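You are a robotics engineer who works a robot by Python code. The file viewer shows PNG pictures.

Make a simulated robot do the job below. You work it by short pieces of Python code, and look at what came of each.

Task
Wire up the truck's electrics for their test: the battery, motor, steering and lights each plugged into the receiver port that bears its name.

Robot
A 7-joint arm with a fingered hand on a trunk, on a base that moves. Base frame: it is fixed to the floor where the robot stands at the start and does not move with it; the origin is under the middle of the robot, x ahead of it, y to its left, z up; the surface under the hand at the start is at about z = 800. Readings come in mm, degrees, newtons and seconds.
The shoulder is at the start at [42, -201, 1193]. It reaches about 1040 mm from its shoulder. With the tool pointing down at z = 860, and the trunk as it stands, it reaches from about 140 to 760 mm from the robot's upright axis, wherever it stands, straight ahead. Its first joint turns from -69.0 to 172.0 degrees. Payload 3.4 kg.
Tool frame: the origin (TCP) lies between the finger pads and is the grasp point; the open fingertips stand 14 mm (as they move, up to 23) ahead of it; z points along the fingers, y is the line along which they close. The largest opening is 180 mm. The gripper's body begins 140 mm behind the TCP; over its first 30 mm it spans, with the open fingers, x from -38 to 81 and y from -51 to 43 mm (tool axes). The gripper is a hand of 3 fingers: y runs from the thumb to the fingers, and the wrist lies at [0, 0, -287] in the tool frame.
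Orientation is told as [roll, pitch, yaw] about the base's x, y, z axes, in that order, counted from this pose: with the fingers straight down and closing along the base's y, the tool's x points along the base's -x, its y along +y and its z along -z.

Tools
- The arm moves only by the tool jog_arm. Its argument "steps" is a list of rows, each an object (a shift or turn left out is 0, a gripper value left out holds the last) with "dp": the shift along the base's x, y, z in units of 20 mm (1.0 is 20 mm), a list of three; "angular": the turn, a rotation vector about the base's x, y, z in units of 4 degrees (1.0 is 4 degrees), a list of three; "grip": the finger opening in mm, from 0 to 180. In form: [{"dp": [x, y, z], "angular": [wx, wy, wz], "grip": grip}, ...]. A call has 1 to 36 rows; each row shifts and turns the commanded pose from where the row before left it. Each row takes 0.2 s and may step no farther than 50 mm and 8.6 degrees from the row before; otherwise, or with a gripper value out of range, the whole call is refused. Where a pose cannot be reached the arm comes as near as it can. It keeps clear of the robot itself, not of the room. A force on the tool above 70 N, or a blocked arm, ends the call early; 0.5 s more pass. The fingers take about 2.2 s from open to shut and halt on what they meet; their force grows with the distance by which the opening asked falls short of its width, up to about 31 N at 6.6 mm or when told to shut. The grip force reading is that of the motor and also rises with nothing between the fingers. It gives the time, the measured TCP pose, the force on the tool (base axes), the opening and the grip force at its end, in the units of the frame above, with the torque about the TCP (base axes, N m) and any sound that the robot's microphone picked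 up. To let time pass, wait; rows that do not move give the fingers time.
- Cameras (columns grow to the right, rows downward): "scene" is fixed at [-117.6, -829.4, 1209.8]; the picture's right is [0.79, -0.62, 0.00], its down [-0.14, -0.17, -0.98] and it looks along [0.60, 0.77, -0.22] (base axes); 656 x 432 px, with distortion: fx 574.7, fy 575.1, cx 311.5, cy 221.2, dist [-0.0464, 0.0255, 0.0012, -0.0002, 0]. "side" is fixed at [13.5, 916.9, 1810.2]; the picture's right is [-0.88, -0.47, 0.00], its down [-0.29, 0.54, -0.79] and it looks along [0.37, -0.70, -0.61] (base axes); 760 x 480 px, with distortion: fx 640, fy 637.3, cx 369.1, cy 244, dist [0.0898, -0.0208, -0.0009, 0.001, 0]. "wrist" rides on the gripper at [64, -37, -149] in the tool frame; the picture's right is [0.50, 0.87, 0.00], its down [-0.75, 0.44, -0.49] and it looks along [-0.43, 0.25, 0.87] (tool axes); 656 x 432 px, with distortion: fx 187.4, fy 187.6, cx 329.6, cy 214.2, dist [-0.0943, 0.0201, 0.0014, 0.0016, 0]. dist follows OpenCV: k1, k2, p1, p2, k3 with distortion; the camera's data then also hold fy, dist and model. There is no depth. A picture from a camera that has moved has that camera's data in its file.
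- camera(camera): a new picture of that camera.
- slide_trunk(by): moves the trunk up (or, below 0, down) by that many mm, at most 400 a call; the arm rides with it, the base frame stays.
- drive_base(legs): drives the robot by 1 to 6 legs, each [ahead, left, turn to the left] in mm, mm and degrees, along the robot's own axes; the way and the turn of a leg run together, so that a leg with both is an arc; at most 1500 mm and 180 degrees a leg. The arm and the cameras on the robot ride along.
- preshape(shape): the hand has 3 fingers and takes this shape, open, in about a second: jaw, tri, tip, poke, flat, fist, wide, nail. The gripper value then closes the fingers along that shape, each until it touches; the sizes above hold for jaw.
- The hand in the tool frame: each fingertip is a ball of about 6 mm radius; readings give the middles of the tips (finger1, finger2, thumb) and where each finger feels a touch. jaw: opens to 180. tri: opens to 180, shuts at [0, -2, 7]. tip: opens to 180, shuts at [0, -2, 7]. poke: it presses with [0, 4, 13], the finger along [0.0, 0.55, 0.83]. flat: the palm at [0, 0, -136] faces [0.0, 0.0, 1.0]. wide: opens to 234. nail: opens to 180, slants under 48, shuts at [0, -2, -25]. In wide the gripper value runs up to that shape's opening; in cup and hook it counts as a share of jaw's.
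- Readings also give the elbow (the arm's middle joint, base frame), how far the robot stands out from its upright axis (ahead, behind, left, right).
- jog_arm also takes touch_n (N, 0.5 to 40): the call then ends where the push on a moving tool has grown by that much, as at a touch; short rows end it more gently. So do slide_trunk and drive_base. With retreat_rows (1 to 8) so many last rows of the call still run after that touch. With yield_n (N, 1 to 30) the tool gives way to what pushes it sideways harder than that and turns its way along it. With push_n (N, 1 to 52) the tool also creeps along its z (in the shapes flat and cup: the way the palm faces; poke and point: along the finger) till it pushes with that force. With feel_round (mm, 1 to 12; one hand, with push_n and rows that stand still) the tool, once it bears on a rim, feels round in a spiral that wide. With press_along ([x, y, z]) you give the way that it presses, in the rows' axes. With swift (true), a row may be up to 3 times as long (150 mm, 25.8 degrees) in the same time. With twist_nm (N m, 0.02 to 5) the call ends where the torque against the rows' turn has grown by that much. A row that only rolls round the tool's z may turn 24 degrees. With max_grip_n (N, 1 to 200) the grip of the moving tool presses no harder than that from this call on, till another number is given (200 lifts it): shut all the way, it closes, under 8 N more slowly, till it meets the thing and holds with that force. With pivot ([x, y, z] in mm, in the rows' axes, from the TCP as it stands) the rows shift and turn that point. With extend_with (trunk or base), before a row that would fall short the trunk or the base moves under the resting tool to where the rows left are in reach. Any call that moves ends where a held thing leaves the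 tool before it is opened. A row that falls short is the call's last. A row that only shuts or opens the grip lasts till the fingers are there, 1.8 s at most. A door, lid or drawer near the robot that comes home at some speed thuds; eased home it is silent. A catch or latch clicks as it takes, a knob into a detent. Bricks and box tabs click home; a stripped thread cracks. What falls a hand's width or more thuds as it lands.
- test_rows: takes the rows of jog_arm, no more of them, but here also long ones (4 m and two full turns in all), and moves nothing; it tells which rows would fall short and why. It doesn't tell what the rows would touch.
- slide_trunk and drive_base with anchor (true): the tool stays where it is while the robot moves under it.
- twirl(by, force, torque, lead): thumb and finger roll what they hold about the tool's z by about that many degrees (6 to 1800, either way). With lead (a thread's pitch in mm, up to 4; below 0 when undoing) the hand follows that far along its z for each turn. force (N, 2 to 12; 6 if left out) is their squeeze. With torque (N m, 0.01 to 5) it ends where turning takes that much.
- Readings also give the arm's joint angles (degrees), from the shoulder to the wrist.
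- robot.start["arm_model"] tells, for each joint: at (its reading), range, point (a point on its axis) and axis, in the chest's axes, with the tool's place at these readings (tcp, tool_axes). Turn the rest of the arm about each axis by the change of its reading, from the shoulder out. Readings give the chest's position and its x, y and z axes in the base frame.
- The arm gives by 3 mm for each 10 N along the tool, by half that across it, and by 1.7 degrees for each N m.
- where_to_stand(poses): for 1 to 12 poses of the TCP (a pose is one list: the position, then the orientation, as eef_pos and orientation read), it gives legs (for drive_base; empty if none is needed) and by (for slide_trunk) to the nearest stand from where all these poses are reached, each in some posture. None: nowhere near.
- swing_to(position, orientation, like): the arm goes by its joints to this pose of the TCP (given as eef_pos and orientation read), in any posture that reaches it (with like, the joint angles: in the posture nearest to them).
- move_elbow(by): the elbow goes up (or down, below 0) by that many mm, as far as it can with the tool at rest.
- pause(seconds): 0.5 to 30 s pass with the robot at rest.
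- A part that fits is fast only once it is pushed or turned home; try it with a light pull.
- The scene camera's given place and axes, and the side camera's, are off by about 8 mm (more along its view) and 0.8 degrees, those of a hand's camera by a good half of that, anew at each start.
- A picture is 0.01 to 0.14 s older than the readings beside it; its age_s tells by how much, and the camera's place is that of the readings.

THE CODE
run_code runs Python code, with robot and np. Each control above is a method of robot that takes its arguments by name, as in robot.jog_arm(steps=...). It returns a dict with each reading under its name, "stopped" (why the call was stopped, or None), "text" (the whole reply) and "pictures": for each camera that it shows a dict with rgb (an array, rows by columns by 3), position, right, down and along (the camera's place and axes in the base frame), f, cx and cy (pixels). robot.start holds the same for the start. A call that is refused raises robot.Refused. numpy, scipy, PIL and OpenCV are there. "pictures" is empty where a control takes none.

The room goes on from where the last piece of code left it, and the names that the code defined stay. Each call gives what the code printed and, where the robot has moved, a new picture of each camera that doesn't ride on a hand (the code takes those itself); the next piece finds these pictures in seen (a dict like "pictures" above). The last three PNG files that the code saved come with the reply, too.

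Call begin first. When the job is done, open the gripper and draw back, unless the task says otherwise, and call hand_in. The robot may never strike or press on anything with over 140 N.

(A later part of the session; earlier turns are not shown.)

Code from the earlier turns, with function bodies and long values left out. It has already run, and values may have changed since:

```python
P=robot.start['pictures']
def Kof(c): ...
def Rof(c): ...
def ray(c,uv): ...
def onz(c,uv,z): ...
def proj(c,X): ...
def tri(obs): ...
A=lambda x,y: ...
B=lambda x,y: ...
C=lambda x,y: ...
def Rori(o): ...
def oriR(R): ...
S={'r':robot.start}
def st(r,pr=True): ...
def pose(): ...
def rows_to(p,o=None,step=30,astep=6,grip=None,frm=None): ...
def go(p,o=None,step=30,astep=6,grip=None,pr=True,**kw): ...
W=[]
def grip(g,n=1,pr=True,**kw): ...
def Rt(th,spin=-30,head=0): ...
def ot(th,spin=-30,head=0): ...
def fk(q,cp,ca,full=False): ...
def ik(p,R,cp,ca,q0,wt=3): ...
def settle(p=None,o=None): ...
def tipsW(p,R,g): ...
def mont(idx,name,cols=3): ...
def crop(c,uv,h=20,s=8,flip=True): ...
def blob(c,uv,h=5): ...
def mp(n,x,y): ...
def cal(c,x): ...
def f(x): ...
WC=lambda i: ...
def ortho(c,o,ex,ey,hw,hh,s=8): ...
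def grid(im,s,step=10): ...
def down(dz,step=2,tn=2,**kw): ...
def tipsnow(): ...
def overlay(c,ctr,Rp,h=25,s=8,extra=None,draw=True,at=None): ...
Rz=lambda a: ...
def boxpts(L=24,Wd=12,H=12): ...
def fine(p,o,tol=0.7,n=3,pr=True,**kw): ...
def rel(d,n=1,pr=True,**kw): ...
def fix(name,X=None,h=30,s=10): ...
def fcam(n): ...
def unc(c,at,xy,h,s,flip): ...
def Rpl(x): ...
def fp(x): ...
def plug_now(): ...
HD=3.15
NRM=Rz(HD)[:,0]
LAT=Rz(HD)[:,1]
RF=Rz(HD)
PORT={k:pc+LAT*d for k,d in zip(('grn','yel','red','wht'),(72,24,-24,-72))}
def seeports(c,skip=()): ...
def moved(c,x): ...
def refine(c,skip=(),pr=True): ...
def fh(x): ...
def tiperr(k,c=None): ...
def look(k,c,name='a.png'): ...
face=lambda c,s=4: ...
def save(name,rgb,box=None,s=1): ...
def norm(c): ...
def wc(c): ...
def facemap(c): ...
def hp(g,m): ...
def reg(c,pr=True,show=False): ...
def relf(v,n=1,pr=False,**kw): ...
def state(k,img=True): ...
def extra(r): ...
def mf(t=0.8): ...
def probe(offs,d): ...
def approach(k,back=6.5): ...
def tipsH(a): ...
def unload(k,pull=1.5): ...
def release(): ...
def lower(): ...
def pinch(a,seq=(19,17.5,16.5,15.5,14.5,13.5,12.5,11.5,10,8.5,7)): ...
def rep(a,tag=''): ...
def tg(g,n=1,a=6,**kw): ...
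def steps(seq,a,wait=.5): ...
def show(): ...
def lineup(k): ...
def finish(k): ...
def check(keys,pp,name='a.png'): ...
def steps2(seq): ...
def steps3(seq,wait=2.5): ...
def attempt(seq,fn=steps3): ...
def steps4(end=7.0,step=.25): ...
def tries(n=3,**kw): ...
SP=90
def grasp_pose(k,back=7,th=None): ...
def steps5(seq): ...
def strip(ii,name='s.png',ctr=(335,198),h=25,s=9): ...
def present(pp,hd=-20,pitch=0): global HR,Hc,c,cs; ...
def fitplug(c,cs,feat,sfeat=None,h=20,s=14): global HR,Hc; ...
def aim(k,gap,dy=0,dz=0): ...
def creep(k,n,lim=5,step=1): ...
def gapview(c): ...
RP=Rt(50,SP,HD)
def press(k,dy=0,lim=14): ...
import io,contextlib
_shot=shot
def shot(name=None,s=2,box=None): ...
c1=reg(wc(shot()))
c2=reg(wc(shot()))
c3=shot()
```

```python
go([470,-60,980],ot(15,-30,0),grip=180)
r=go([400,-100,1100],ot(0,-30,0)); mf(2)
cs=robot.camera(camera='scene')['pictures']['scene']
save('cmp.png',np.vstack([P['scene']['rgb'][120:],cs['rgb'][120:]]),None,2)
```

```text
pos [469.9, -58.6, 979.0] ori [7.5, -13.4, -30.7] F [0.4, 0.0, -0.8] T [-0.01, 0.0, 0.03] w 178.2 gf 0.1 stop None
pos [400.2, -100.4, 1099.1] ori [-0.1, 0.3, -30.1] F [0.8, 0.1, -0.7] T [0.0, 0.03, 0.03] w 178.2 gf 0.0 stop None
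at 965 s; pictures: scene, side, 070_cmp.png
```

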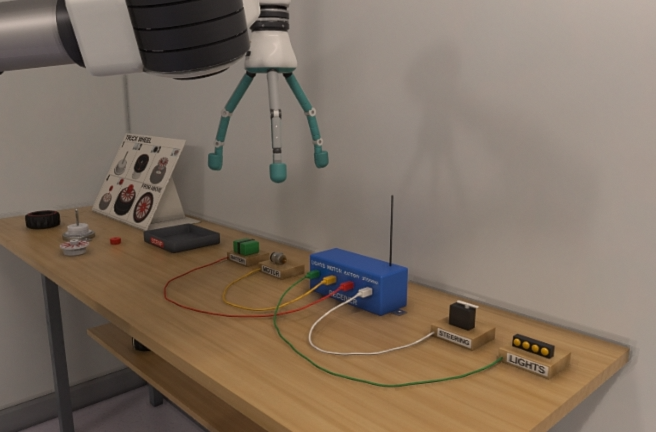

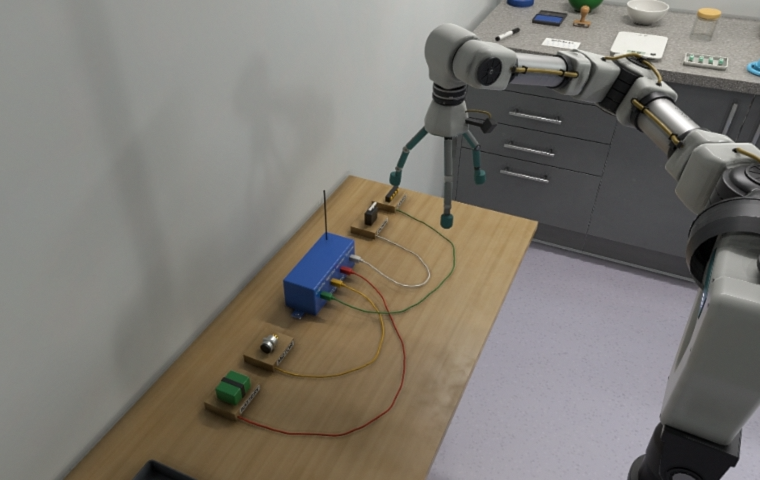

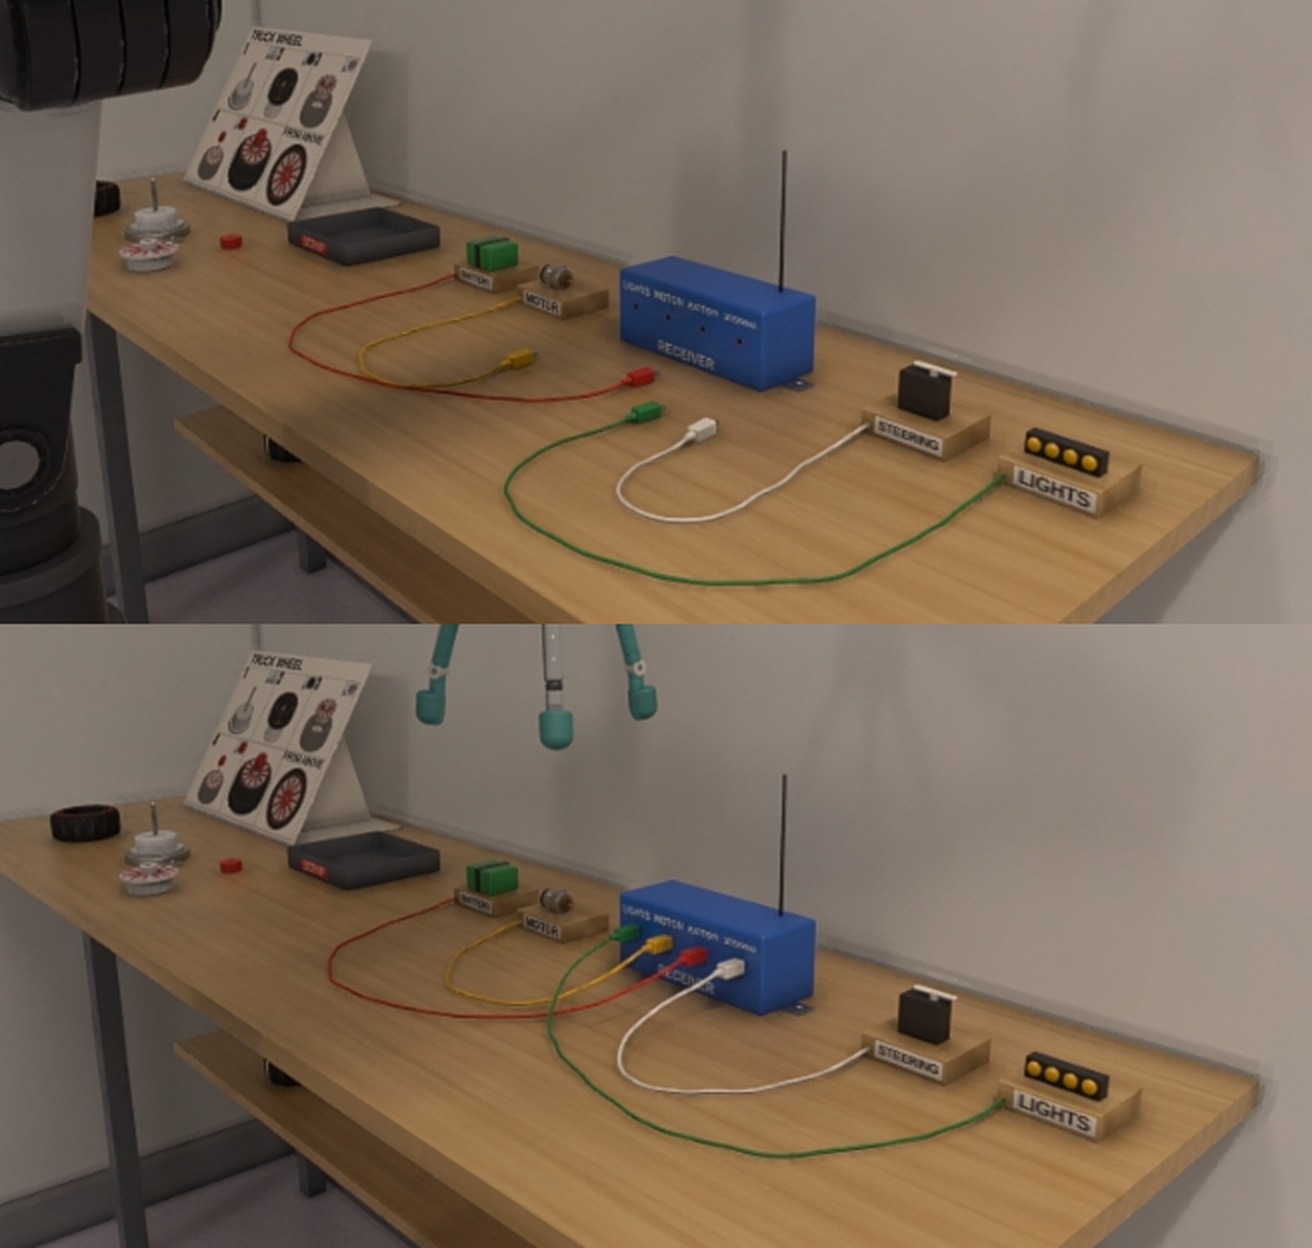

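Request:
hand_in()

```text
Handed in.
```

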